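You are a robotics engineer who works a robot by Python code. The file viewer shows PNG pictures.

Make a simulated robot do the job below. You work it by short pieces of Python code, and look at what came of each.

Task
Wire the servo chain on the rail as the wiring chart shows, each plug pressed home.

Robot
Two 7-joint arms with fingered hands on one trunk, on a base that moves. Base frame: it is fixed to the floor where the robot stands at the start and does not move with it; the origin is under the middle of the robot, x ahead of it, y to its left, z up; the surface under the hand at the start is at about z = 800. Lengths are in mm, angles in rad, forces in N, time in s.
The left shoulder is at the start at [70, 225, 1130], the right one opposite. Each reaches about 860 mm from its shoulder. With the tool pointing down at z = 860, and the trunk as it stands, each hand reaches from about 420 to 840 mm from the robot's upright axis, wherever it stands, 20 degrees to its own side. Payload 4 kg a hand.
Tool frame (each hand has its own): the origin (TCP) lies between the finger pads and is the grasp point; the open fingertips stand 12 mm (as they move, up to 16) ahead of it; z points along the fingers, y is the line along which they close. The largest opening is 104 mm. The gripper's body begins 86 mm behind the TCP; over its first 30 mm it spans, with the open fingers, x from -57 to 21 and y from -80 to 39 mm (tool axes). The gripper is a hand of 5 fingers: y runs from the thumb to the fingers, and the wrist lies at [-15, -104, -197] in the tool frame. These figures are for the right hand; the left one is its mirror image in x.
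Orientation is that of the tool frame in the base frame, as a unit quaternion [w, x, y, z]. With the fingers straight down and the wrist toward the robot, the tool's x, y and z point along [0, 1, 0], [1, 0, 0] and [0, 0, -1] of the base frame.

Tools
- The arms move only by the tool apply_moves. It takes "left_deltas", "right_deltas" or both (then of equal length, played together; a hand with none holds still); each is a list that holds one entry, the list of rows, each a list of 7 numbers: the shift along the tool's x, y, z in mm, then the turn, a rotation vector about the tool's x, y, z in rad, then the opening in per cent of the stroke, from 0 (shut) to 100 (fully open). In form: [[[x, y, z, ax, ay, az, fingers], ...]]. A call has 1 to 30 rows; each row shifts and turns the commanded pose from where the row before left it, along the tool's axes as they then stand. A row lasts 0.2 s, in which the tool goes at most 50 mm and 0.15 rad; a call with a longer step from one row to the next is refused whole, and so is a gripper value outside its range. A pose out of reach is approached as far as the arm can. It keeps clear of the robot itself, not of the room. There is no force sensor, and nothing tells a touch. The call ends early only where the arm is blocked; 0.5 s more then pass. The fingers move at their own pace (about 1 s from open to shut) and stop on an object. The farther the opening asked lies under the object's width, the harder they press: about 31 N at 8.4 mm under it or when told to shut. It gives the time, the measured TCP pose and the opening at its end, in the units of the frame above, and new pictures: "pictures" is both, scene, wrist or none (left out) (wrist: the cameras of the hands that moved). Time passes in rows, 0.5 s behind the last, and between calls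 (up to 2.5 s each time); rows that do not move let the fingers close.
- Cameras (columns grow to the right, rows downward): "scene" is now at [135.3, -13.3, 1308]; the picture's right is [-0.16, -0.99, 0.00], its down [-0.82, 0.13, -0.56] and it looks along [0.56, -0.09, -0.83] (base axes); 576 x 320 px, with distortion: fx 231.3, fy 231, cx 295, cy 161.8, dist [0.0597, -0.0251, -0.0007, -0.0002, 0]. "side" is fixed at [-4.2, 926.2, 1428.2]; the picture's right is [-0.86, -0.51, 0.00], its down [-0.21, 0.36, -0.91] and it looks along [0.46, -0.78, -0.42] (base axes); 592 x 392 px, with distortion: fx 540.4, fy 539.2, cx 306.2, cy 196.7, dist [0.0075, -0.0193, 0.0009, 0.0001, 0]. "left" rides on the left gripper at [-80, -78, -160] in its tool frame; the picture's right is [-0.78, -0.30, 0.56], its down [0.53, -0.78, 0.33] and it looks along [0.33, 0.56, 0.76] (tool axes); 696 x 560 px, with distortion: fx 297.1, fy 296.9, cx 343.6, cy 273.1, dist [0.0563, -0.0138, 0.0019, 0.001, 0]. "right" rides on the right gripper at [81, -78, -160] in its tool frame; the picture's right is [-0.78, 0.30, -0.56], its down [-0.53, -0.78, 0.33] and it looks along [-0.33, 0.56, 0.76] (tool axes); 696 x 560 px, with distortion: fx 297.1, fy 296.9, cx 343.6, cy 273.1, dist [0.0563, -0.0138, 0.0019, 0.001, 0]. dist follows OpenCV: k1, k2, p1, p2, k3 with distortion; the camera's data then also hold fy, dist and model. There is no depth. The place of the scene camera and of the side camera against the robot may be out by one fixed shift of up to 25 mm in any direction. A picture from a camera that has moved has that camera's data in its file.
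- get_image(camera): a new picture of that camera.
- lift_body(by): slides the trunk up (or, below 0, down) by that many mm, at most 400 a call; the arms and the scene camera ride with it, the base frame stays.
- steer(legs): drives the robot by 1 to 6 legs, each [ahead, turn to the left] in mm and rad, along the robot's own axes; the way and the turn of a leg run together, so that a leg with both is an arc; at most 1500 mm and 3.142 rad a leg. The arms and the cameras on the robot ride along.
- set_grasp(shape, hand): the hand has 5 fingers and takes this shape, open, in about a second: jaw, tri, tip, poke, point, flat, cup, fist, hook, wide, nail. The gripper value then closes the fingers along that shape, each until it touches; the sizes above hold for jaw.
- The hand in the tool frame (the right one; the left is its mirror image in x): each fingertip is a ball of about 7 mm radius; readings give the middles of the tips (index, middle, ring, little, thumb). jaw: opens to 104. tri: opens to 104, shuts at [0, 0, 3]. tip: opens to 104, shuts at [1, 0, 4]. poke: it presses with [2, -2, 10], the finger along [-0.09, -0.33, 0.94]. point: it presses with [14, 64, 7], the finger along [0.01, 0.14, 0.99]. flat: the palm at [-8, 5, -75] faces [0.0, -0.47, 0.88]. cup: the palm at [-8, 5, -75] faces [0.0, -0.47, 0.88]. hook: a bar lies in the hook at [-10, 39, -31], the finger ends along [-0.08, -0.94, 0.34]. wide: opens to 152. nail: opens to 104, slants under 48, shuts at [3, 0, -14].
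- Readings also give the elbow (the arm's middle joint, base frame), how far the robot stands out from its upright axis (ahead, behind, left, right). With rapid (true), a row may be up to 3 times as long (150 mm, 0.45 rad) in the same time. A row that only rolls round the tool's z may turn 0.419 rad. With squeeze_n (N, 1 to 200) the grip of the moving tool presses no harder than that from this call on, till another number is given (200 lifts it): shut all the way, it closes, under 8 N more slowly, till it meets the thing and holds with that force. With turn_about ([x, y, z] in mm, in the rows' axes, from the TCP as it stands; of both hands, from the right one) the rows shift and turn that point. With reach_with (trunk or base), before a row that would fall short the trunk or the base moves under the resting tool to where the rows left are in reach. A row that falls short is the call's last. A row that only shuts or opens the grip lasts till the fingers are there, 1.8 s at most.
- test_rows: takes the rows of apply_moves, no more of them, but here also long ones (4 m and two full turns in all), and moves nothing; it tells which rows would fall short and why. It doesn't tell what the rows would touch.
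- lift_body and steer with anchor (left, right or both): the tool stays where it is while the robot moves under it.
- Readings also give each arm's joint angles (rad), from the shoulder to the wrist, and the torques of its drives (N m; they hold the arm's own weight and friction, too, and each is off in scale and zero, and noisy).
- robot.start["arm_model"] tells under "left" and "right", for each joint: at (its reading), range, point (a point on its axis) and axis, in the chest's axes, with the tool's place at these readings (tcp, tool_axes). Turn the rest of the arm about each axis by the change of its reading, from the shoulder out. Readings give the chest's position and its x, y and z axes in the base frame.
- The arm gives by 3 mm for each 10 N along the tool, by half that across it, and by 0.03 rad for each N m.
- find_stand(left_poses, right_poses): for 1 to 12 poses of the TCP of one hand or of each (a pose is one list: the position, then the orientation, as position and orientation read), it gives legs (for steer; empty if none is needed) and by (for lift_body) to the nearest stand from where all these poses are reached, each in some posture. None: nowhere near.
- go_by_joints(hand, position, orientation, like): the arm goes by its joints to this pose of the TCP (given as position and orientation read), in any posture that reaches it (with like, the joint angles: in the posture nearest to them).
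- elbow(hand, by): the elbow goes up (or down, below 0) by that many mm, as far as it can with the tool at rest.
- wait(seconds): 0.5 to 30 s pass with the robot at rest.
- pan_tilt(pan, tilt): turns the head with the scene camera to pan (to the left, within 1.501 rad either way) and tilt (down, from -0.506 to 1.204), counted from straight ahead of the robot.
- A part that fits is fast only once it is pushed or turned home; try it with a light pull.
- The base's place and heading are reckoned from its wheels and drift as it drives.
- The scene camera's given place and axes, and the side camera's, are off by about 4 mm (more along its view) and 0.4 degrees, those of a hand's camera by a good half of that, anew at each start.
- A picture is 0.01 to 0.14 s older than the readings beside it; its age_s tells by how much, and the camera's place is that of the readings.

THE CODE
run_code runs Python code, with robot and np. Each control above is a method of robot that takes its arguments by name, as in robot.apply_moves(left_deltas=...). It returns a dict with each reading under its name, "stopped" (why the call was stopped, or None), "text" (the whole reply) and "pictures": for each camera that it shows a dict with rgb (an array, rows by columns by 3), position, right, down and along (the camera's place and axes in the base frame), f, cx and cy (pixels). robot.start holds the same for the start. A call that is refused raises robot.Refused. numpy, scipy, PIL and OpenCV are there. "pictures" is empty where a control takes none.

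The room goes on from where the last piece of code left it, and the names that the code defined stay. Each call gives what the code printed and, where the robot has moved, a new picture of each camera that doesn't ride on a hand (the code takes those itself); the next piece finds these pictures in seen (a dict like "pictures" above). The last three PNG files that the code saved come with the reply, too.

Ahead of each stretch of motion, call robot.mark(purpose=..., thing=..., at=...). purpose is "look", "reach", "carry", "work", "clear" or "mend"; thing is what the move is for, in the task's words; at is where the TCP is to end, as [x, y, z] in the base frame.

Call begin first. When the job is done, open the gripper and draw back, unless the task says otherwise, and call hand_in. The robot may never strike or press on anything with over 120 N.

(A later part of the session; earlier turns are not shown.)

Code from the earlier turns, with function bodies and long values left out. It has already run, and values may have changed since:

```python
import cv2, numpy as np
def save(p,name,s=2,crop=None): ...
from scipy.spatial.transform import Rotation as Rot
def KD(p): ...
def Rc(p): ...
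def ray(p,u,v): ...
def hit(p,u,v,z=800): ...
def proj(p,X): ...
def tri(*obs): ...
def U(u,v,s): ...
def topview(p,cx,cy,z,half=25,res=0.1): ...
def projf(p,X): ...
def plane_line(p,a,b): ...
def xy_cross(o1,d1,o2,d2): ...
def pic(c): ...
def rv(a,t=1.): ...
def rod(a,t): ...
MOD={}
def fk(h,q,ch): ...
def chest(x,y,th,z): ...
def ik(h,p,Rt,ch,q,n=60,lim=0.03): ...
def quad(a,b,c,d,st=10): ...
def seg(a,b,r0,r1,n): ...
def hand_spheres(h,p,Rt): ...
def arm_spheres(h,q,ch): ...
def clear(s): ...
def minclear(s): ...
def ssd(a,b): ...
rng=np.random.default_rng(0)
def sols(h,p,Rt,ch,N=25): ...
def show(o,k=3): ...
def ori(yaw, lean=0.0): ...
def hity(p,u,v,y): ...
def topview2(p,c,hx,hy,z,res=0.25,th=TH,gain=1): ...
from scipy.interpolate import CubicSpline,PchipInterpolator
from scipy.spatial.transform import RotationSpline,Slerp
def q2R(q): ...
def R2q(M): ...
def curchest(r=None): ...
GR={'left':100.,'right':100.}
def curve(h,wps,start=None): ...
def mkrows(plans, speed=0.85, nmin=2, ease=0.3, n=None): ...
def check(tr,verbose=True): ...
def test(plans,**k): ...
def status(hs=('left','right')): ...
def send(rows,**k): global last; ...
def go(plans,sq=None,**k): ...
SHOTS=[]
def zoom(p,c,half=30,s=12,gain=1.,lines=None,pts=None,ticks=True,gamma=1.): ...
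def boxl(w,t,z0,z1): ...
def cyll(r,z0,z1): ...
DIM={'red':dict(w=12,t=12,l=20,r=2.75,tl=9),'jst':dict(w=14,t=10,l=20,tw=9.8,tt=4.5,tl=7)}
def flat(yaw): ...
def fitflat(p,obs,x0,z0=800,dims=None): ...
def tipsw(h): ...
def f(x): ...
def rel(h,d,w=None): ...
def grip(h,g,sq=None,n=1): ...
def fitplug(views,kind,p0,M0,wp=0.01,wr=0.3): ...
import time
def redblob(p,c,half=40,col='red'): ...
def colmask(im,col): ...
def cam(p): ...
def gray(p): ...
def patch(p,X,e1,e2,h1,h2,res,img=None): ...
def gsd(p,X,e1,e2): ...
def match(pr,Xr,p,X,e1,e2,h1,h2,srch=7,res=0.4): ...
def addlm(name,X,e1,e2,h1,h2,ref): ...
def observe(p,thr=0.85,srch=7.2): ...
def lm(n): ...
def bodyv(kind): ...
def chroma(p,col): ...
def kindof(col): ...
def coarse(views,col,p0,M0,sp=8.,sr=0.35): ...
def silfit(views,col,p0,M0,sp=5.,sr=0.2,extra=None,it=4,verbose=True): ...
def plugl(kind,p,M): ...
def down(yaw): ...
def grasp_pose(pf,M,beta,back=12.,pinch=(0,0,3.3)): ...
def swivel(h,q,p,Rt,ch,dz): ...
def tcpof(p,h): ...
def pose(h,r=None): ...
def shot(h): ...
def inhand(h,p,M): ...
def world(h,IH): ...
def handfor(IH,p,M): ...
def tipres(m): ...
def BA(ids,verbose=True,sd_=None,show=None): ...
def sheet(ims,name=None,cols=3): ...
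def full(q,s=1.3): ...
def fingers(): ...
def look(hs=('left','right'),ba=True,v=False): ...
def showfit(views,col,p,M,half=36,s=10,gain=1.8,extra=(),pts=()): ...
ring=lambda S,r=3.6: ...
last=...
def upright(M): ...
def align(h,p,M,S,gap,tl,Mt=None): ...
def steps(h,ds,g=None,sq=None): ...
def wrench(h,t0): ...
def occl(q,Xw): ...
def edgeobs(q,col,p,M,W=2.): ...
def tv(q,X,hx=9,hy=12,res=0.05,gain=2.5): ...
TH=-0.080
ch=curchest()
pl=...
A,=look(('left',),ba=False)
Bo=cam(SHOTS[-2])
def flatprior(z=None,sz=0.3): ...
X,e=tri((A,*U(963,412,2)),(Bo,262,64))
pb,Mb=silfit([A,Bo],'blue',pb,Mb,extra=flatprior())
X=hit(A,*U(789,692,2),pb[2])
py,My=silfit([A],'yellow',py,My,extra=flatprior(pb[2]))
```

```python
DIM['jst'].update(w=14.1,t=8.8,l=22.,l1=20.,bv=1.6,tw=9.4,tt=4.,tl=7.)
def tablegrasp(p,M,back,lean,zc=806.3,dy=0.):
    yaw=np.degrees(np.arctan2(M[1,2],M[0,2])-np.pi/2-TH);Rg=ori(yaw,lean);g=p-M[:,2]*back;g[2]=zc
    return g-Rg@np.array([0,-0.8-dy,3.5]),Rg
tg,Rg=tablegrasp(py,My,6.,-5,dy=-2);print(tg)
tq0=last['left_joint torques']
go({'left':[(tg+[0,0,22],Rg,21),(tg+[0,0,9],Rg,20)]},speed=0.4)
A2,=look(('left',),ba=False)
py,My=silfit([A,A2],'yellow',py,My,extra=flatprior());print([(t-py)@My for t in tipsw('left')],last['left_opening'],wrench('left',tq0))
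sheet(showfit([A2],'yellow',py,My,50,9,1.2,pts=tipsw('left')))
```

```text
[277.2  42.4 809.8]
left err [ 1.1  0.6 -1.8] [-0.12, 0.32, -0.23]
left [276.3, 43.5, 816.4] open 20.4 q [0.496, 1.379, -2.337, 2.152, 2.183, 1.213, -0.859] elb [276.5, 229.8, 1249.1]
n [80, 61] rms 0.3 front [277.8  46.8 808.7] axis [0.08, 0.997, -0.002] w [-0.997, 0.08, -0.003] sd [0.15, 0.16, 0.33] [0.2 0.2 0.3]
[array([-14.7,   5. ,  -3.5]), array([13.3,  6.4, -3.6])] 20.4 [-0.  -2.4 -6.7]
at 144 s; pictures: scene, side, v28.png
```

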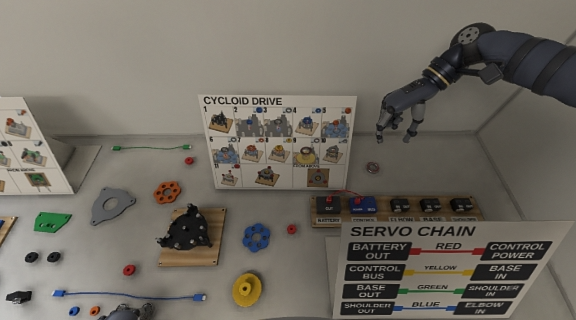

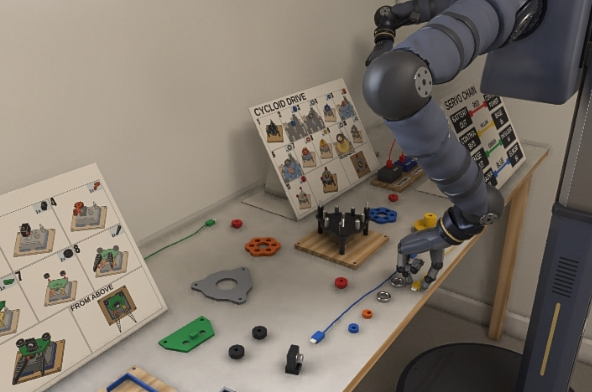

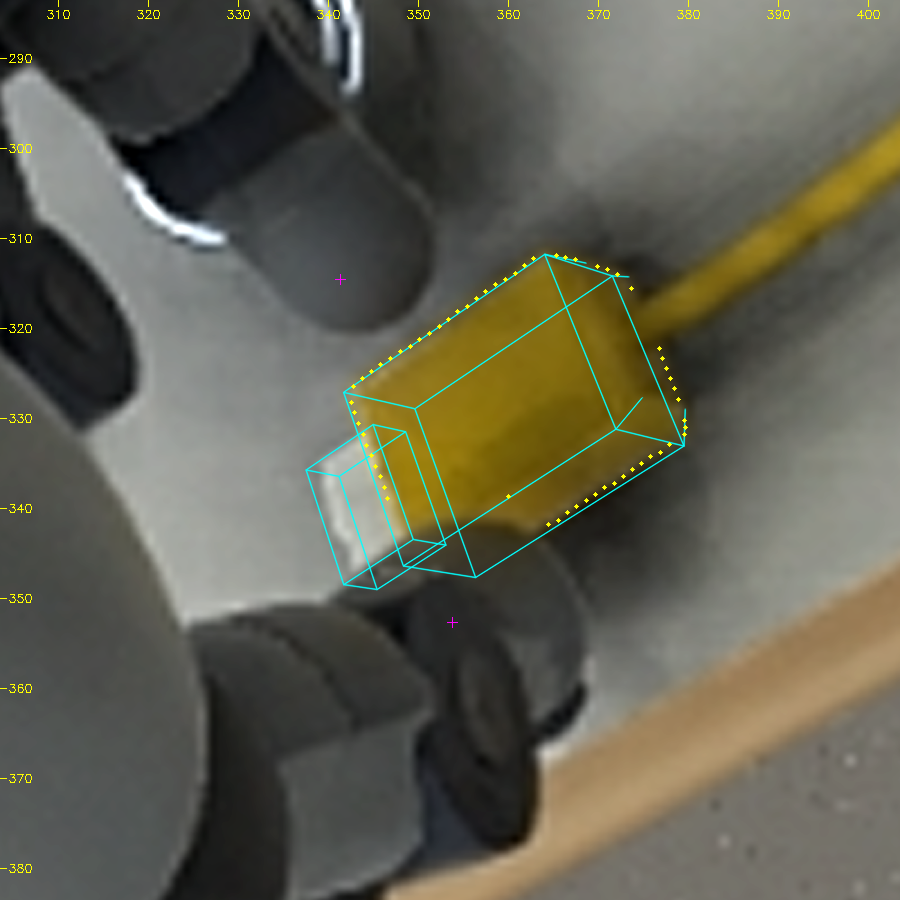

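```python
py,My=silfit([A2],'yellow',py+[1,2,-3.5],My,extra=flatprior(805.2,0.3))
def vis(q,uv,X):
    o,d=ray(q,*uv);return o+d*((X-o)@d)
ti,tt=tipsw('left');vi,vt=vis(A2,(342.5,311),ti),vis(A2,(357,353),tt)
print([(t-py)@My for t in (ti,tt,vi,vt)])
```

```text
n [56] rms 0.13 front [279.7  48.5 805.2] axis [0.063, 0.998, -0.0] w [-0.998, 0.063, -0.0] sd [0.15, 0.15, 0.27] [0.2 0.2 0.5]
[array([-12.8,   8.6,  -5.5]), array([15.2,  9.9, -5.1]), array([-14.6,   8.6,  -7.3]), array([16. ,  8.7, -6.5])]
at 144 s; pictures: none, as the robot has not moved
```

```python
tq0=last['left_joint torques']
steps('left',[(0.2,0.8,-3),(0,0,-3),(0,0,-2.3)]);print('F',wrench('left',tq0))
A3,=look(('left',),ba=False)
grip('left',0,sq=10);print('F',wrench('left',tq0))
A4,=look(('left',),ba=False)
p3,M3=silfit([A3],'yellow',py,My,extra=flatprior(805.2,0.3))
p4,M4=silfit([A4],'yellow',py,My,sr=0.1,extra=lambda p,M:np.r_[(p[2]-805.2)/1]);print([(t-p4)@M4 for t in tipsw('left')])
sheet(showfit([A3],'yellow',p3,M3,45,9,1.3)+showfit([A4],'yellow',p4,M4,45,9,1.3,pts=tipsw('left')))
```

```text
left moved [-0.6  0.5 -4.5] asked [ 0.2  0.8 -8.3] rot [ 0.  -0.   0.1] tq [-0.48, 9.36, -0.17, 1.78, -0.12, -0.36, 0.25] tips [0.2, 17.1, 3.6] [1.2, -18.3, 2.4]
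F [-0.2  0.1  7.1]
left opening 2.6 [-0.1, 13.3, 5.2] [0.1, -13.1, 3.6] [278.5, 43.2, 814.7]
F [ 3.7  0.2 10.1]
n [87] rms 0.16 front [278.2  48.2 804.9] axis [0.063, 0.998, -0.0] w [-0.998, 0.063, 0.002] sd [0.13, 0.14, 0.25] [0.2 0.2 0.4]
n [59] rms 0.2 front [278.8  46.4 805.1] axis [0.098, 0.994, -0.038] w [-0.995, 0.098, -0.012] sd [0.36, 0.36, 0.67] [1.3 1.1 0.7]
[array([-13.1,   2.5,  -4. ]), array([13.3,  4.3, -4.4])]
at 146 s; pictures: scene, side, v29.png
```

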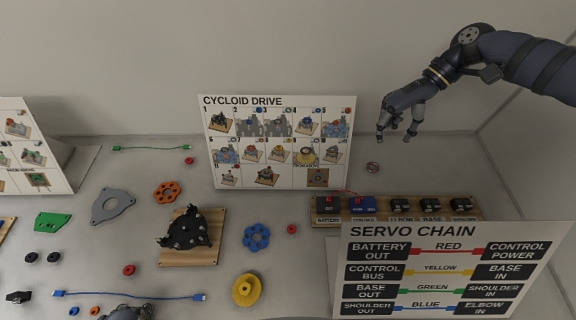

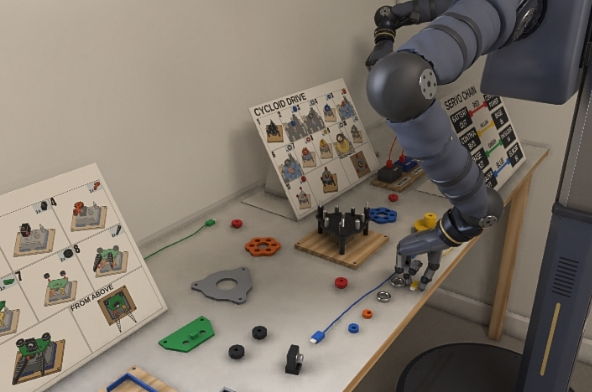

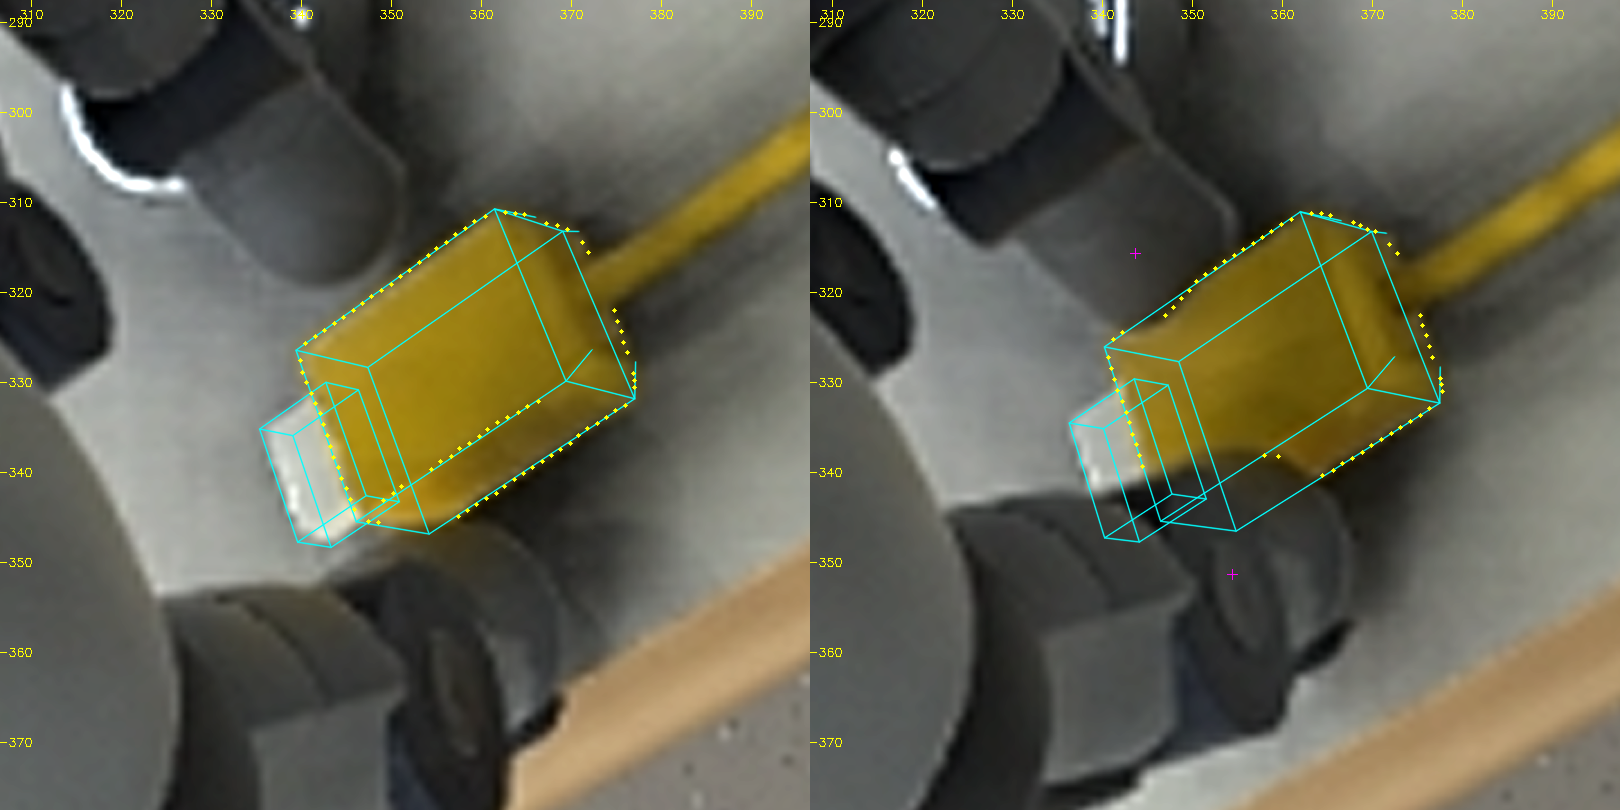

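```python
t,Rt=pose('left')
pl={'left':[(t+[0,0,25],Rt),((300,45,930),ori(-25,-5)),((335,60,1060),ori(-60,-5)),((375,50,1170),ori(-78,-5)),((480,-90,1260),ori(-85,-5)),((565,-340,1290),ori(-88,-8)),((575,-545,1290),ori(-88,-10))]}
rows,tr=mkrows(pl,speed=0.8);check(tr)
def coarse_rows(tr,h,n=28):
    p,M=tr[h];ix=np.unique(np.linspace(0,len(p)-1,n+1).round().astype(int))
    return [[float(x) for x in list(M[i].T@(p[j]-p[i]))+list(Rot.from_matrix(M[i].T@M[j]).as_rotvec())+[GR[h]]] for i,j in zip(ix[:-1],ix[1:])]
def test(plans,**k):
    rows,tr=mkrows(plans,**k);check(tr)
    t=robot.test_rows(**{h+'_deltas':[coarse_rows(tr,h)] for h in rows})['text'];print('\n'.join(l for l in t.split('\n') if 'fingertips' not in l));return tr
tr=test(pl,speed=0.8)
```

```text
rows 42 ikerr 0.5191 mutual 203
  left clear (97, 'drive', 5) low 802 q [-1.15, 2.57, 1.51, 1.99, -1.28, 0.67, 3.0] elbow [ 501.4   48.8 1437. ]
rows 42 ikerr 0.5191 mutual 203
  left clear (97, 'drive', 5) low 802 q [-1.15, 2.57, 1.51, 1.99, -1.28, 0.67, 3.0] elbow [ 501.4   48.8 1437. ]
left hand would fall short: row 22, 23, 24, 25, 26, 27, 28 (row 22: joint 1, 2 at its end (1 is at the shoulder); short by 29.0 mm and 0.0 rad; another posture of the arm reaches the last pose; with reach_with the robot looks for a place from which the rows are in reach)
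at 146 s; pictures: scene, side
```

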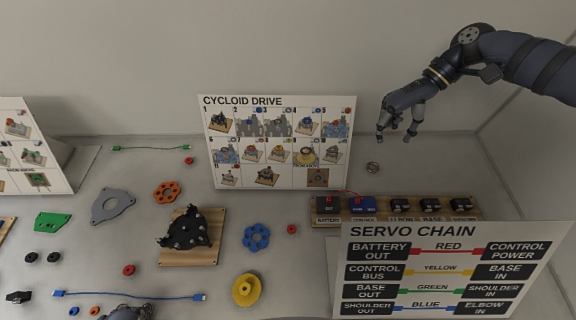

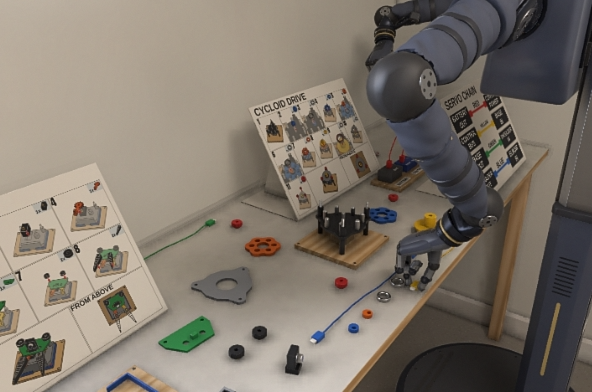

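```python
def simq(h,wps,n=30,q=None,start=None,ch=None):
    ps,Rs,gs,d=curve(h,wps,start);t=np.r_[0,np.cumsum(d)]/d.sum();s=np.linspace(0,1,n)
    p=PchipInterpolator(t,np.array(ps))(s);M=RotationSpline(t,Rot.from_matrix(np.array(Rs)))(s).as_matrix()
    q=np.array(last[h+'_joint angles']) if q is None else q;Q=[q];err=0;ch=ch or curchest()
    for i in range(1,n):
        q,e=ik(h,p[i],M[i],ch,q,12,0.0);Q.append(q);err=max(err,e)
        if e>0.02:break
    Q=np.array(Q);rg=MOD[h]['rg'];return err,np.minimum(Q-rg[:,0],rg[:,1]-Q).min(),Q,d.sum()
t,Rt=pose('left');res=[];t0_=time.time()
while time.time()-t0_<45:
    y3=rng.uniform(-330,80);x3=rng.uniform(320,390);yaw3=rng.uniform(-150,-40);l3=rng.uniform(-30,40)
    w=[(t+[0,0,25],Rt),((rng.uniform(285,340),t[1]+(y3-t[1])*rng.uniform(0,.6),rng.uniform(880,940)),ori(yaw3*rng.uniform(.2,.7),l3*rng.uniform(0,1))),
       ((x3-rng.uniform(0,30),t[1]+(y3-t[1])*rng.uniform(.6,1),rng.uniform(1000,1070)),ori(yaw3*rng.uniform(.7,1),l3)),((x3,y3,1170),ori(yaw3,l3)),
       ((500,min(-200,y3-50),1270),ori((yaw3-88)/2,l3/2)),((575,-545,1290),ori(-88,-10))]
    e,mg,Q,L_=simq('left',w,36)
    if e<2e-3:res.append((mg,np.abs(np.diff(Q,axis=0)).sum(),L_,w,Q,(x3,y3,yaw3,l3)))
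print(len(res))
res.sort(key=lambda r:-min(r[0],0.12)*50+r[1]*0.2)
for r in res[:10]:print(round(r[0],2),round(r[1],1),round(r[2],1),np.round(r[5]),np.round(r[4][-1],2).tolist(),'j2max',r[4][:,1].max().round(2),[np.round(w[0]).tolist() for w in r[3][1:3]])
```

```text
17
0.12 13.4 28.6 [ 388. -190. -148.   34.] [1.75, -0.03, -1.26, 1.41, 1.58, -1.24, -0.09] j2max 1.72 [[303.0, -86.0, 912.0], [382.0, -111.0, 1051.0]]
0.17 13.5 27.2 [ 349. -113. -126.   36.] [1.69, -0.05, -1.19, 1.41, 1.51, -1.3, -0.09] j2max 1.69 [[317.0, -38.0, 883.0], [346.0, -113.0, 1029.0]]
0.16 14.1 27.1 [ 352. -204. -129.   32.] [1.82, -0.01, -1.35, 1.41, 1.67, -1.17, -0.1] j2max 1.79 [[319.0, -63.0, 927.0], [326.0, -196.0, 1031.0]]
0.1 12.6 26.4 [ 375. -196. -130.   26.] [1.73, -0.03, -1.24, 1.41, 1.56, -1.26, -0.09] j2max 1.83 [[310.0, -55.0, 940.0], [347.0, -150.0, 1048.0]]
0.06 12.8 22.9 [ 388. -147.  -85.   36.] [1.68, -0.05, -1.18, 1.41, 1.5, -1.32, -0.1] j2max 1.85 [[293.0, -39.0, 923.0], [375.0, -110.0, 1060.0]]
0.04 13.4 22.2 [372. -65. -80.  18.] [1.74, -0.03, -1.25, 1.41, 1.57, -1.25, -0.09] j2max 2.03 [[288.0, -16.0, 909.0], [358.0, -39.0, 1053.0]]
0.04 13.3 29.5 [ 341. -107. -134.   22.] [1.8, -0.01, -1.33, 1.41, 1.65, -1.18, -0.1] j2max 1.76 [[310.0, -27.0, 899.0], [324.0, -75.0, 1022.0]]
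0.03 13.6 27.1 [ 345. -148. -111.   24.] [1.69, -0.05, -1.18, 1.41, 1.5, -1.31, -0.09] j2max 1.72 [[338.0, -20.0, 891.0], [327.0, -77.0, 1041.0]]
0.01 12.3 22.9 [ 357. -141.  -79.   31.] [1.76, -0.02, -1.28, 1.41, 1.6, -1.22, -0.09] j2max 1.87 [[299.0, -12.0, 888.0], [333.0, -103.0, 1057.0]]
0.01 13.5 19.7 [380. -59. -43.  27.] [1.73, -0.03, -1.24, 1.41, 1.56, -1.26, -0.09] j2max 2.14 [[334.0, 15.0, 892.0], [377.0, -41.0, 1050.0]]
at 146 s; pictures: none, as the robot has not moved
```

```python
W=res[1][3];print([(np.round(w[0]).tolist()) for w in W]);tr=test({'left':W},speed=0.8)
robot.mark(purpose='carry',thing='yellow cable',at=[575,-545,1290])
go({'left':[(t+[0,-3,30],Rt)]},speed=0.4)
A,=look(('left',),ba=False)
p4b,M4b=silfit([A],'yellow',*world('left',(A4['tcp'][1].T@(p4-A4['tcp'][0]),A4['tcp'][1].T@M4)),sr=0.1,sp=1.5,it=6);print([(t_-p4b)@M4b for t_ in tipsw('left')],last['left_fingertips'])
sheet(showfit([A],'yellow',p4b,M4b,45,9,1.3,pts=tipsw('left')))
```

```text
[[278.0, 42.0, 838.0], [317.0, -38.0, 883.0], [346.0, -113.0, 1029.0], [349.0, -113.0, 1170.0], [500, -200, 1270], [575, -545, 1290]]
rows 56 ikerr 0.0002 mutual 80
  left clear (45, 'drive', 16) low 802 q [1.7, -0.04, -1.2, 1.41, 1.52, -1.3, -0.09] elbow [ 545.1 -152.1 1370.5]
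every row is in reach
left err [-0.7  1.7 -3.7] [0.12, 0.54, -0.06]
left [277.9, 40.2, 838.6] open 7.8 q [0.398, 1.461, -2.217, 2.231, 2.166, 1.182, -0.916] elb [263.0, 237.9, 1267.9]
n [59] rms 0.16 front [278.6  45.3 831.3] axis [0.124, 0.992, 0.028] w [-0.992, 0.124, 0.01] sd [0.34, 0.34, 0.64] [1.4 0.6 0.8]
[array([-11.6,   4.4,  -4.6]), array([12.8,  4.4, -4. ])] [[-0.8, 12.3, 3.8], [7.6, -3.5, -54.1], [25.3, -7.0, -61.9], [36.0, -7.2, -68.3], [0.8, -12.1, 3.8]]
at 147 s; pictures: scene, side, v30.png
```

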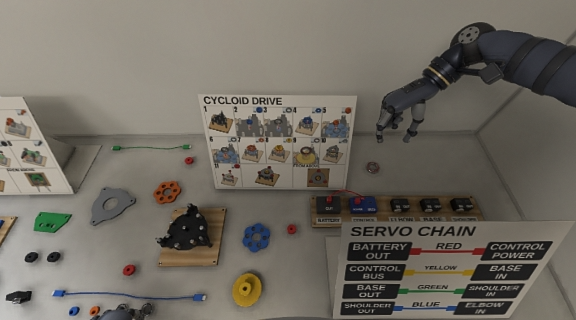

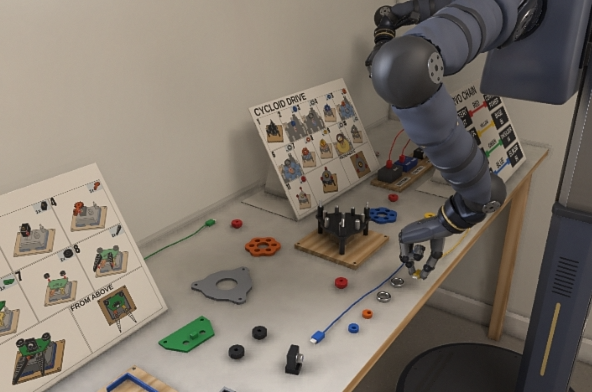

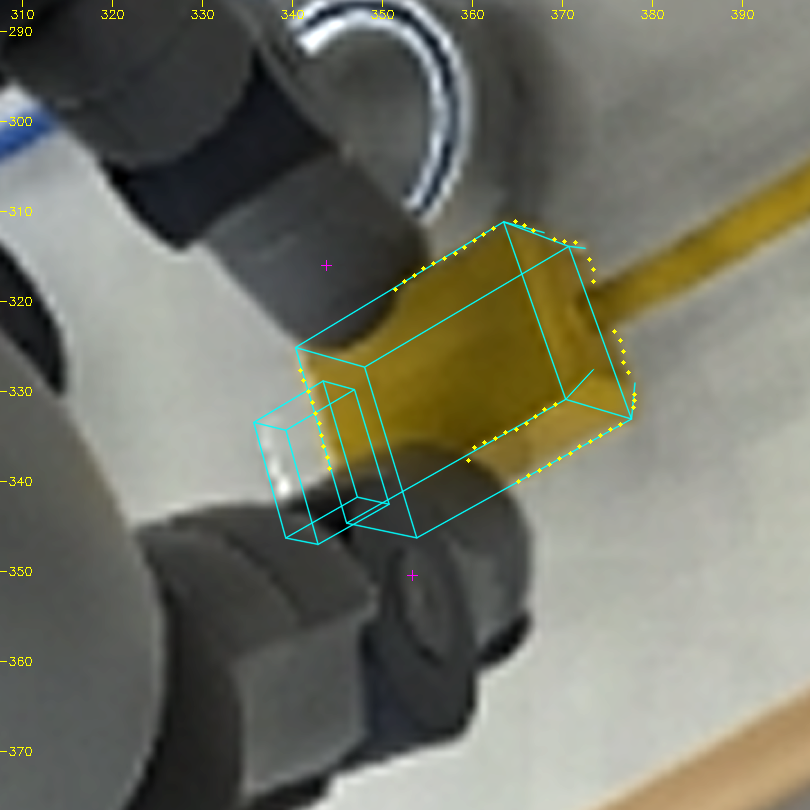

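```python
IHL=inhand('left',p4b,M4b)
pl={'left':W[1:3]+[((352,-115,1185),W[3][1])]}
tr=test(pl,speed=0.8)
go(pl,speed=0.8)
A,=look(('left',),ba=False);sheet([full(A,1.6),zoom(A,(357,330),45,9,1.3,plugl('jst',*world('left',IHL)))])
```

```text
rows 26 ikerr 0.0002 mutual 314
  left clear (46, 'drive', 10) low 828 q [-0.77, 2.27, 0.69, 2.31, 2.71, -1.36, -1.13] elbow [ 411.7  138.7 1470.6]
every row is in reach
left err [-0.7 -1.4  0.4] [-0.09, -0.2, 0.15]
left [350.4, -116.3, 1185.1] open 7.9 q [-0.747, 2.283, 0.667, 2.314, 2.716, -1.351, -1.14] elb [409.0, 134.9, 1474.1]
at 154 s; pictures: scene, side
```

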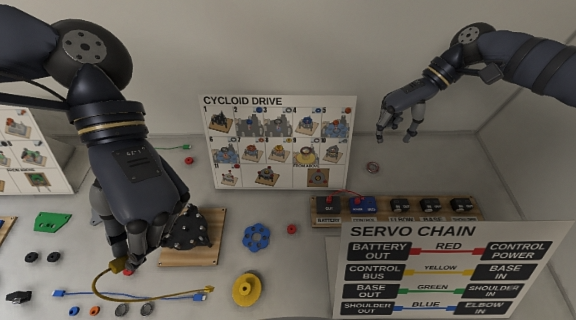

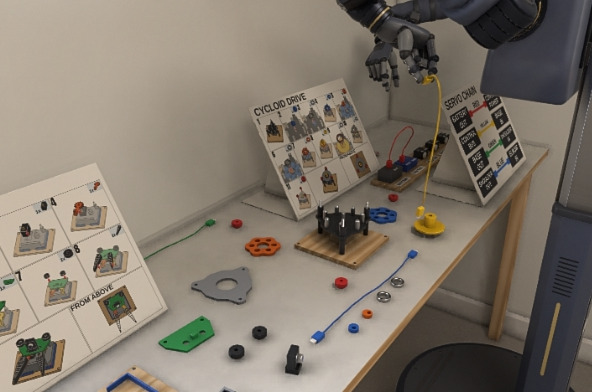

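```python
sc=pic('scene');sd=pic('side');print(tri((sc,209,289),(sd,421,211)))
q0=np.array(last['left_joint angles']);ch=curchest();p0=pose('left')[0]
def jl(q0,q1,h='left',n=13):
    out=[fk(h,q0+(q1-q0)*s,ch) for s in np.linspace(0,1,n)];return np.array([o[0] for o in out]),np.array([o[1] for o in out])
cands=[]
for pt,Rt in [((575,-545,1290),ori(-88,-10)),((540,-330,1290),ori(-88,0)),((480,-170,1280),ori(-100,15)),((430,-100,1270),ori(-110,25))]:
    for s in sols('left',pt,Rt,ch,40):
        q=s[2]
        if q[1]>1.4 or s[1]<0.15:continue
        Pp,Ms=jl(q0,q);d=np.array(pt)-p0;d/=np.linalg.norm(d);dev=np.linalg.norm(np.cross(Pp-p0,d),axis=1).max()
        cands.append((dev,pt,q,Pp,Rt,s[1]))
for pt in {c[1] for c in cands}:
    for c in sorted([c for c in cands if c[1]==pt],key=lambda c:c[0])[:2]:
        print(pt,round(c[0]),np.round(c[2],2).tolist(),c[5]);print('   ',np.round(c[3][1:-1:2]).astype(int).tolist())
sheet([full(A,1.5),zoom(A,(357,330),45,9,1.3,plugl('jst',*world('left',IHL)))],cols=1)
```

```text
(array([ 327.7, -131.1,  894.9]), array([2.8, 2.8]))
(540, -330, 1290) 117 [1.89, 0.64, -1.41, 1.92, 2.05, -1.17, -0.19] 0.59
    [[383, -97, 1191], [431, -70, 1200], [473, -80, 1205], [514, -134, 1220], [537, -217, 1252], [539, -299, 1281]]
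(540, -330, 1290) 117 [1.88, 0.64, -1.4, 1.92, 2.05, -1.17, -0.19] 0.59
    [[383, -97, 1191], [430, -70, 1200], [473, -80, 1205], [514, -134, 1220], [537, -217, 1251], [539, -299, 1281]]
(575, -545, 1290) 203 [1.94, 0.01, -1.5, 1.41, 1.82, -1.04, -0.12] 0.41
    [[401, -96, 1189], [481, -61, 1192], [554, -88, 1185], [615, -200, 1206], [624, -359, 1258], [586, -498, 1288]]
(575, -545, 1290) 210 [1.83, -0.01, -1.36, 1.41, 1.68, -1.16, -0.1] 0.39
    [[402, -94, 1188], [480, -55, 1188], [551, -76, 1175], [616, -184, 1189], [633, -343, 1241], [595, -491, 1283]]
(480, -170, 1280) 72 [2.29, 1.03, -1.96, 2.02, 2.62, -1.35, -0.76] 0.24
    [[374, -94, 1196], [402, -67, 1214], [423, -70, 1224], [444, -102, 1235], [458, -144, 1253], [470, -170, 1270]]
(480, -170, 1280) 73 [2.22, 1.04, -1.88, 2.02, 2.6, -1.37, -0.73] 0.27
    [[374, -94, 1196], [402, -66, 1214], [422, -68, 1223], [444, -97, 1234], [459, -139, 1252], [471, -168, 1270]]
(430, -100, 1270) 57 [2.43, 1.13, -2.17, 2.07, 2.72, -1.59, -0.91] 0.15
    [[369, -90, 1198], [384, -57, 1217], [392, -55, 1223], [403, -78, 1229], [413, -103, 1241], [423, -109, 1258]]
(430, -100, 1270) 59 [2.25, 1.17, -1.96, 2.07, 2.67, -1.63, -0.83] 0.19
    [[369, -90, 1198], [384, -56, 1218], [392, -50, 1225], [402, -68, 1230], [413, -92, 1241], [424, -104, 1258]]
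at 156 s; pictures: v32.png
```

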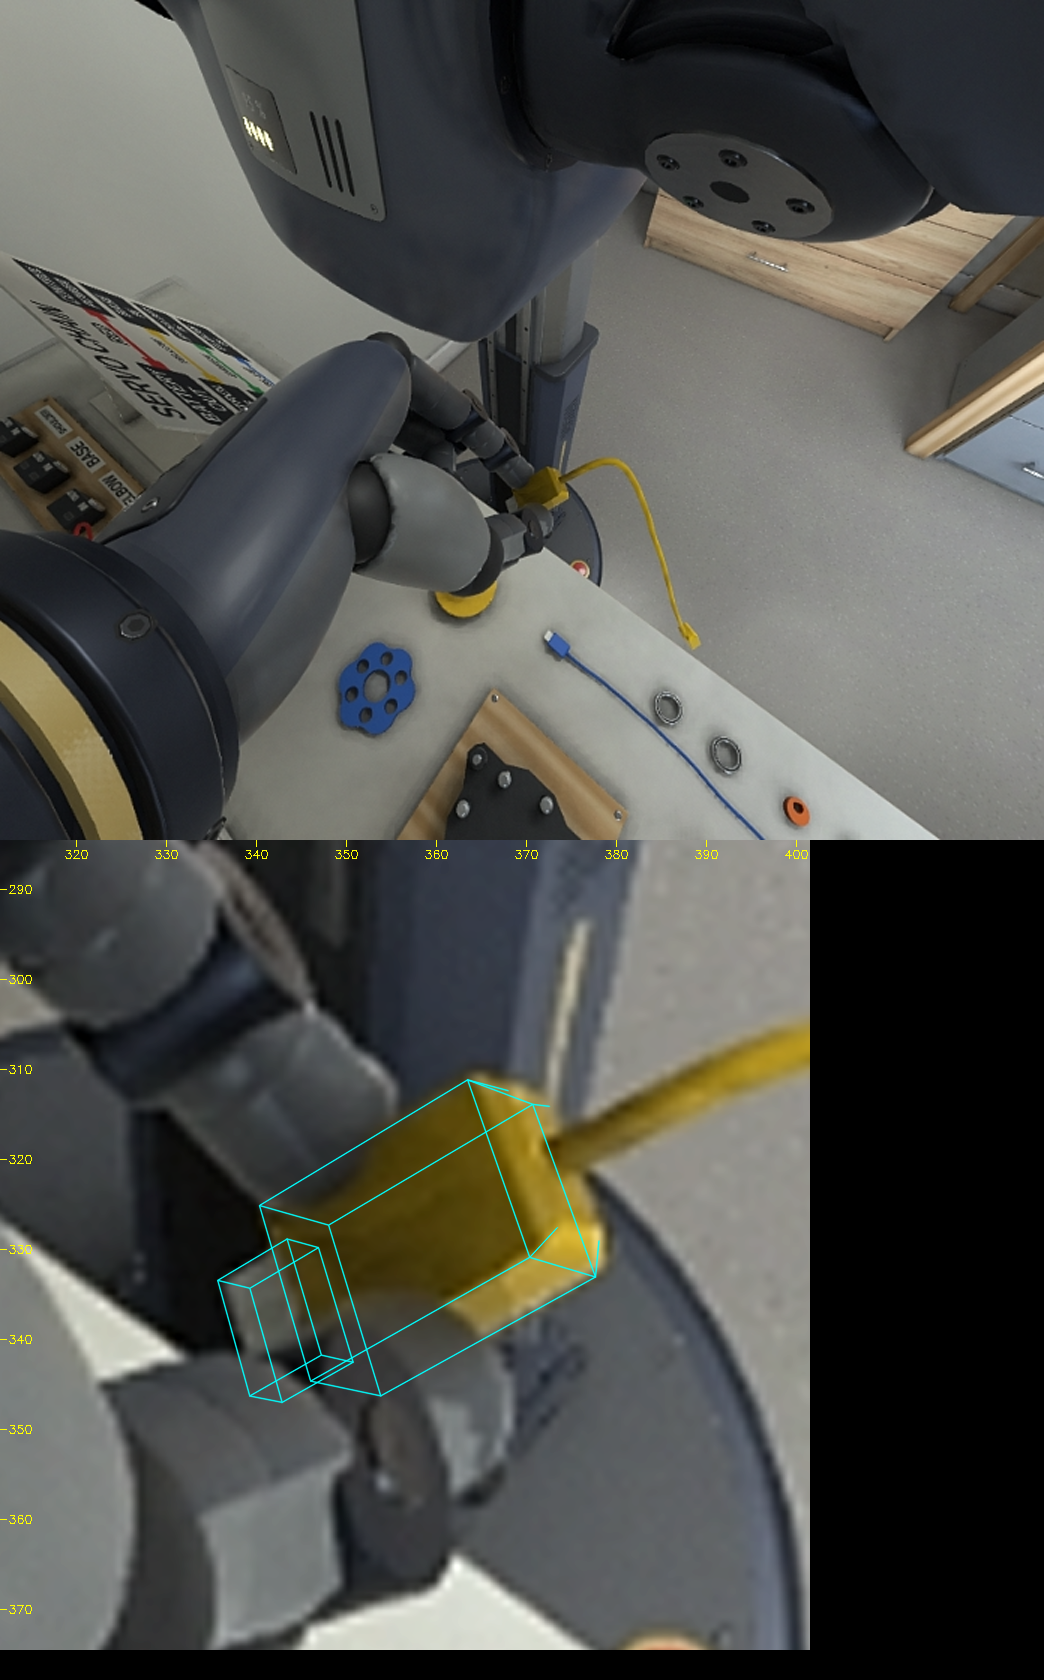

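```python
pt=(485,-175,1315);Rt=ori(-100,15)
c=[(np.abs(s[2]-q0).sum(),s[2],s[1]) for s in sols('left',pt,Rt,ch,60) if s[2][1]<1.3 and s[1]>0.2 and s[2][5]<0]
c.sort(key=lambda c:c[0]);qg=c[0][1];print(np.round(qg,2).tolist(),np.round(jl(q0,qg)[0]).astype(int).tolist())
last=robot.go_by_joints(hand='left',position=[float(v) for v in pt],orientation=[float(v) for v in R2q(Rt)],like=[float(v) for v in qg]);print(last['stopped'],last['clock']);status(['left'])
def safe(plans,minclear_=15,minmut=15,**k):
    rows,tr=mkrows(plans,**k);cl,mut,err=check(tr)
    t=robot.test_rows(**{h+'_deltas':[coarse_rows(tr,h)] for h in rows})['text'].split('\n')[0]
    ok=cl>=minclear_ and mut>=minmut and err<5e-3 and 'every row' in t
    if 'left' in plans:
        ok&=simq('left',plans['left'],len(rows['left'])+1)[2][-1][1]<1.6
    if not ok:print('NOT MOVED',t);return False
    return go(plans,**k)
A,=look(('left',),ba=False);sheet([full(A,1.3),zoom(A,(357,330),45,8,1.3,plugl('jst',*world('left',IHL)))])
```

```text
[1.45, 0.86, -0.79, 1.94, 2.32, -1.75, -0.28] [[351, -116, 1185], [375, -96, 1198], [392, -78, 1210], [404, -64, 1220], [415, -55, 1228], [425, -52, 1233], [435, -55, 1238], [447, -64, 1243], [458, -79, 1252], [469, -99, 1263], [478, -123, 1278], [483, -149, 1296], [485, -175, 1315]]
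Traceback (most recent call last):
  File "code77", line 5, in <module>
    last=robot.go_by_joints(hand='left',position=[float(v) for v in pt],orientation=[float(v) for v in R2q(Rt)],like=[float(v) for v in qg]);print(last['stopped'],last['clock']);status(['left'])
Refused: it found no way there; nothing moved
at 159 s; pictures: scene, side
```

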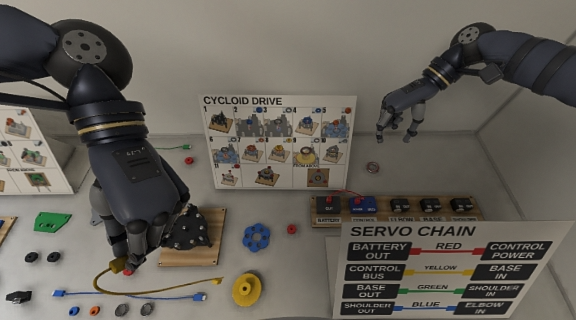

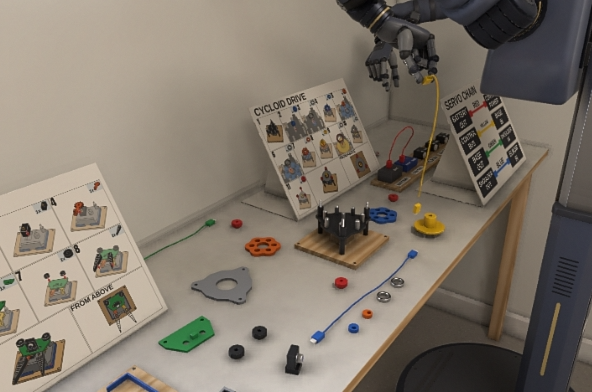

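```python
def safe(plans,minclear_=15,minmut=15,**k):
    rows,tr=mkrows(plans,**k);cl,mut,err=check(tr)
    t=robot.test_rows(**{h+'_deltas':[coarse_rows(tr,h)] for h in rows})['text'].split('\n')[0]
    ok=cl>=minclear_ and mut>=minmut and err<5e-3 and 'every row' in t
    if 'left' in plans:
        ok&=simq('left',plans['left'],len(rows['left'])+1)[2][-1][1]<1.6
    if not ok:print('NOT MOVED',t);return False
    return go(plans,**k)
for w in ([((400,-110,1240),ori(-115,28)),((470,-100,1290),ori(-100,15))],[((400,-90,1230),ori(-110,30)),((470,-60,1270),ori(-80,20))],[((400,-90,1230),ori(-110,30)),((520,-100,1270),ori(-50,20))]):
    test({'left':w},speed=0.8)
# Cartesian ways that carry the elbow back through the shoulder's axis
res=[];t0_=time.time()
while time.time()-t0_<50:
    w=[((rng.uniform(360,480),rng.uniform(-150,0),rng.uniform(1200,1270)),ori(rng.uniform(-130,-50),rng.uniform(-10,60))),
       ((rng.uniform(450,580),rng.uniform(-260,-50),rng.uniform(1230,1290)),ori(rng.uniform(-110,-20),rng.uniform(-10,50))),((575,-545,1290),ori(-88,-10))]
    e,mg,Q,L_=simq('left',w,32)
    if e<2e-3:res.append((mg,np.abs(np.diff(Q,axis=0)).sum(),L_,w,Q))
print(len(res));res.sort(key=lambda r:-min(r[0],0.15)*50+r[1]*0.2)
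for r in res[:6]:print(round(r[0],2),round(r[1],1),round(r[2],1),np.round(r[4][-1],2).tolist(),[np.round(w[0]).tolist() for w in r[3][:2]])
```

```text
rows 7 ikerr 0.0001 mutual 314
  left clear (258, 'chart', 0) low 1175 q [-0.4, 2.04, 0.68, 2.01, 2.74, -1.45, -0.99] elbow [ 327.7  190.8 1463.8]
every row is in reach
rows 10 ikerr 0.0 mutual 314
  left clear (258, 'chart', 0) low 1175 q [-0.21, 1.8, 0.5, 2.04, 2.58, -1.46, -0.68] elbow [ 288.6  225.5 1400.7]
every row is in reach
rows 15 ikerr 0.0 mutual 314
  left clear (258, 'chart', 0) low 1175 q [-0.1, 1.86, 0.37, 2.11, 2.44, -1.09, -0.22] elbow [ 281.2  221.4 1420.1]
every row is in reach
2
0.02 15.0 22.3 [1.59, -0.1, -1.06, 1.41, 1.38, -1.42, -0.11] [[443.0, -131.0, 1227.0], [469.0, -65.0, 1253.0]]
0.0 14.4 25.2 [1.58, -0.11, -1.04, 1.41, 1.36, -1.44, -0.11] [[469.0, -22.0, 1213.0], [534.0, -84.0, 1240.0]]
at 163 s; pictures: scene, side
```

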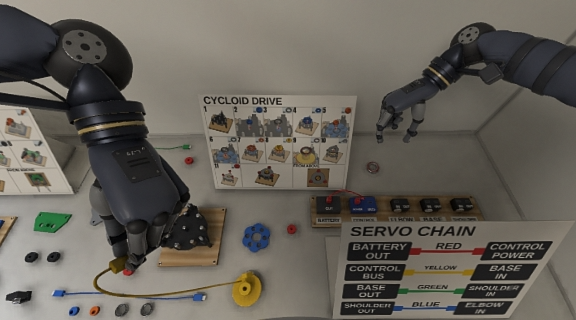

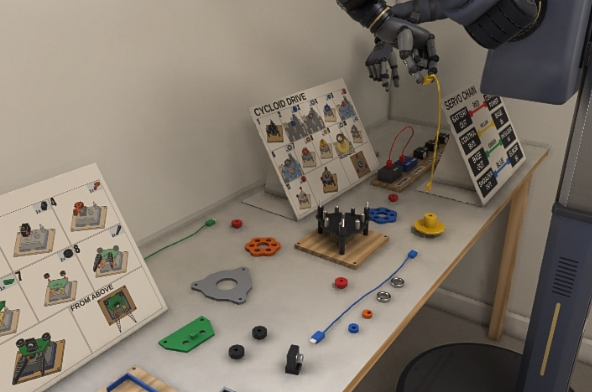

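```python
go({'left':[((400,-90,1235),ori(-110,30)),((470,-60,1275),ori(-80,20))]},speed=0.6)
q0=np.array(last['left_joint angles'])
for pt,Rt in (((550,-340,1295),ori(-88,0)),((520,-200,1285),ori(-80,10))):
    c=[(np.abs(s[2]-q0).sum(),s[2],s[1]) for s in sols('left',pt,Rt,ch,60) if s[2][1]<1.3 and s[1]>0.2 and s[2][5]<0]
    c.sort(key=lambda c:c[0]);qg=c[0][1];Pp=jl(q0,qg)[0];print(np.round(qg,2).tolist(),np.round(Pp[::2]).astype(int).tolist())
    try:
        last=robot.go_by_joints(hand='left',position=[float(v) for v in pt],orientation=[float(v) for v in R2q(Rt)],like=[float(v) for v in qg]);print(last['stopped'],last['clock']);status(['left']);break
    except robot.Refused as e:print('refused',e)
A,=look(('left',),ba=False);sheet([full(A,1.3),zoom(A,(357,330),45,8,1.3,plugl('jst',*world('left',IHL)))])
```

```text
left err [ 0.5 -0.4 -0.8] [0.35, 0.3, -0.12]
left [472.5, -59.0, 1273.6] open 8.7 q [-0.229, 1.817, 0.518, 2.025, 2.594, -1.471, -0.682] elb [288.3, 225.4, 1403.6]
[1.56, 0.5, -1.0, 1.87, 1.81, -1.47, -0.09] [[471, -60, 1274], [491, -39, 1260], [517, -55, 1244], [545, -105, 1240], [564, -180, 1253], [565, -264, 1276], [550, -340, 1295]]
refused it found no way there; nothing moved
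[1.4, 0.91, -0.81, 2.04, 2.05, -1.56, -0.09] [[471, -60, 1274], [476, -43, 1268], [485, -47, 1259], [498, -70, 1255], [510, -108, 1259], [518, -154, 1270], [520, -200, 1285]]
refused it found no way there; nothing moved
at 172 s; pictures: scene, side, v33.png
```

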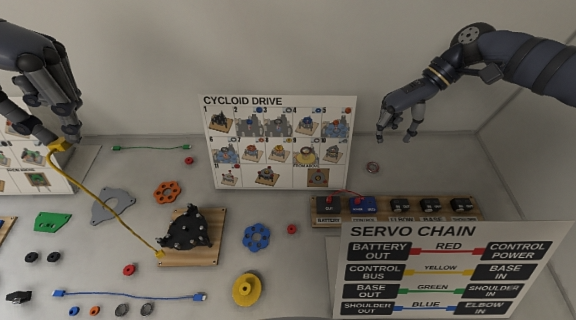

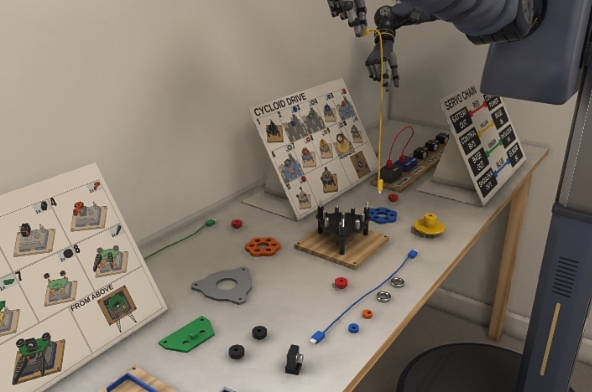

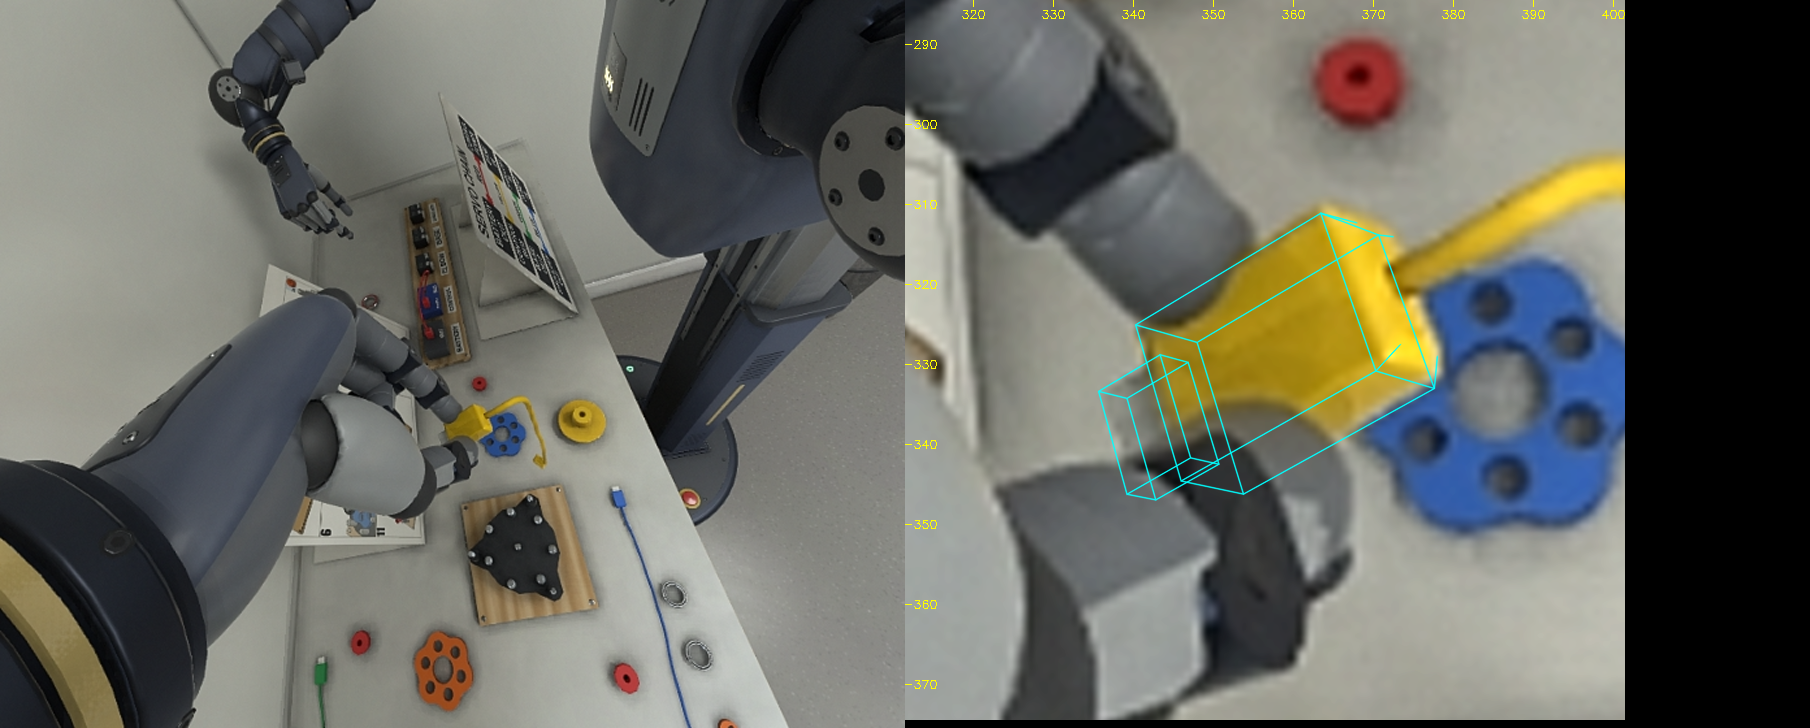

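```python
res=[];t0_=time.time()
while time.time()-t0_<60:
    w=[((rng.uniform(450,560),rng.uniform(-110,20),rng.uniform(1230,1285)),ori(rng.uniform(-100,-50),rng.uniform(0,50))),
       ((rng.uniform(490,600),rng.uniform(-280,-100),rng.uniform(1240,1290)),ori(rng.uniform(-110,-40),rng.uniform(-10,50))),((575,-545,1290),ori(-88,-10))]
    e,mg,Q,L_=simq('left',w,26)
    if e<2e-3:res.append((mg,np.abs(np.diff(Q,axis=0)).sum(),L_,w,Q))
print(len(res));res.sort(key=lambda r:-min(r[0],0.2)*50+r[1]*0.2+r[2]*0.3)
for r in res[:8]:
    rows,tr=mkrows({'left':r[3]},speed=0.9,n=26)
    print(round(r[0],2),round(r[1],1),round(r[2],1),np.round(r[4][-1],2).tolist(),[np.round(w[0]).tolist() for w in r[3][:2]],len(rows['left']),robot.test_rows(left_deltas=[rows['left'][:30]])['text'][:60])
```

```text
0
at 172 s; pictures: none, as the robot has not moved
```

```python
ch=curchest();q=np.array(last['left_joint angles']);p,Rt,pts,axs=fk('left',q,ch)
E0=pts[1]+ch[1][:,1]*np.linalg.norm(pts[3]-pts[1]);print('sh',pts[1],'el',pts[3],'wr',pts[5],'E0',E0,np.linalg.norm(pts[5]-E0),np.linalg.norm(pts[5]-pts[3]))
for dz in (-30,-60,-90,-120,-160,-200):
    q2=swivel('left',q,p,Rt,ch,dz);print(dz,np.round(q2,2).tolist(),fk('left',q2,ch)[2][3])
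for pt,R_ in (((500,-80,1275),ori(-80,20)),((520,-100,1275),ori(-70,20)),((500,-120,1270),ori(-60,25))):
    e,mg,Q,_=simq('left',[(pt,R_)],8);p2,R2,pts2,_=fk('left',Q[-1],ch);print(pt,np.round(Q[-1],2).tolist(),np.linalg.norm(pts2[5]-E0))
    for dz in (-100,-200):
        q2=swivel('left',Q[-1],p2,R2,ch,dz);print('   ',dz,np.round(q2,2).tolist(),fk('left',q2,ch)[2][3])
```

```text
sh [ 225.1  -88.  1320.7] el [ 291.5  224.9 1404.4] wr [ 544.5   51.6 1454.1] E0 [ 255.6  241.2 1320.7] 370.41189318619934 310.6667284619104
-30 [-0.56, 1.74, 0.91, 2.02, 2.53, -1.53, -0.59] [ 302.4  229.  1373.9]
-60 [-1.22, 1.71, 1.64, 2.02, 2.46, -1.6, -0.5] [ 314.7  229.4 1343.9]
-90 [-1.18, 1.71, 1.6, 2.03, 2.47, -1.59, -0.51] [ 314.   229.4 1345.5]
-120 [-1.18, 1.71, 1.6, 2.03, 2.47, -1.59, -0.51] [ 314.   229.4 1345.5]
-160 [-1.18, 1.71, 1.6, 2.03, 2.47, -1.59, -0.51] [ 314.   229.4 1345.5]
-200 [-1.18, 1.71, 1.6, 2.03, 2.47, -1.59, -0.51] [ 314.   229.4 1345.5]
(500, -80, 1275) [-0.35, 1.96, 0.56, 1.96, 2.67, -1.37, -0.76] 402.06847901452045
    -100 [-1.14, 1.81, 1.52, 1.96, 2.46, -1.53, -0.52] [ 342.2  218.7 1360. ]
    -200 [-1.14, 1.81, 1.52, 1.96, 2.46, -1.53, -0.52] [ 342.2  218.7 1360. ]
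(520, -100, 1275) [-0.35, 1.99, 0.55, 1.97, 2.65, -1.23, -0.63] 406.62884546864416
    -100 [-1.16, 1.82, 1.54, 1.97, 2.39, -1.42, -0.36] [ 347.4  216.5 1360.8]
    -200 [-1.16, 1.82, 1.54, 1.97, 2.39, -1.42, -0.36] [ 347.4  216.5 1360.8]
(500, -120, 1270) [-0.27, 1.92, 0.49, 2.09, 2.6, -1.13, -0.38] 384.6882526856691
    -100 [-1.16, 1.76, 1.54, 2.09, 2.37, -1.3, -0.14] [ 330.   223.9 1352.8]
    -200 [-1.16, 1.76, 1.54, 2.09, 2.37, -1.3, -0.14] [ 330.   223.9 1352.8]
at 172 s; pictures: none, as the robot has not moved
```

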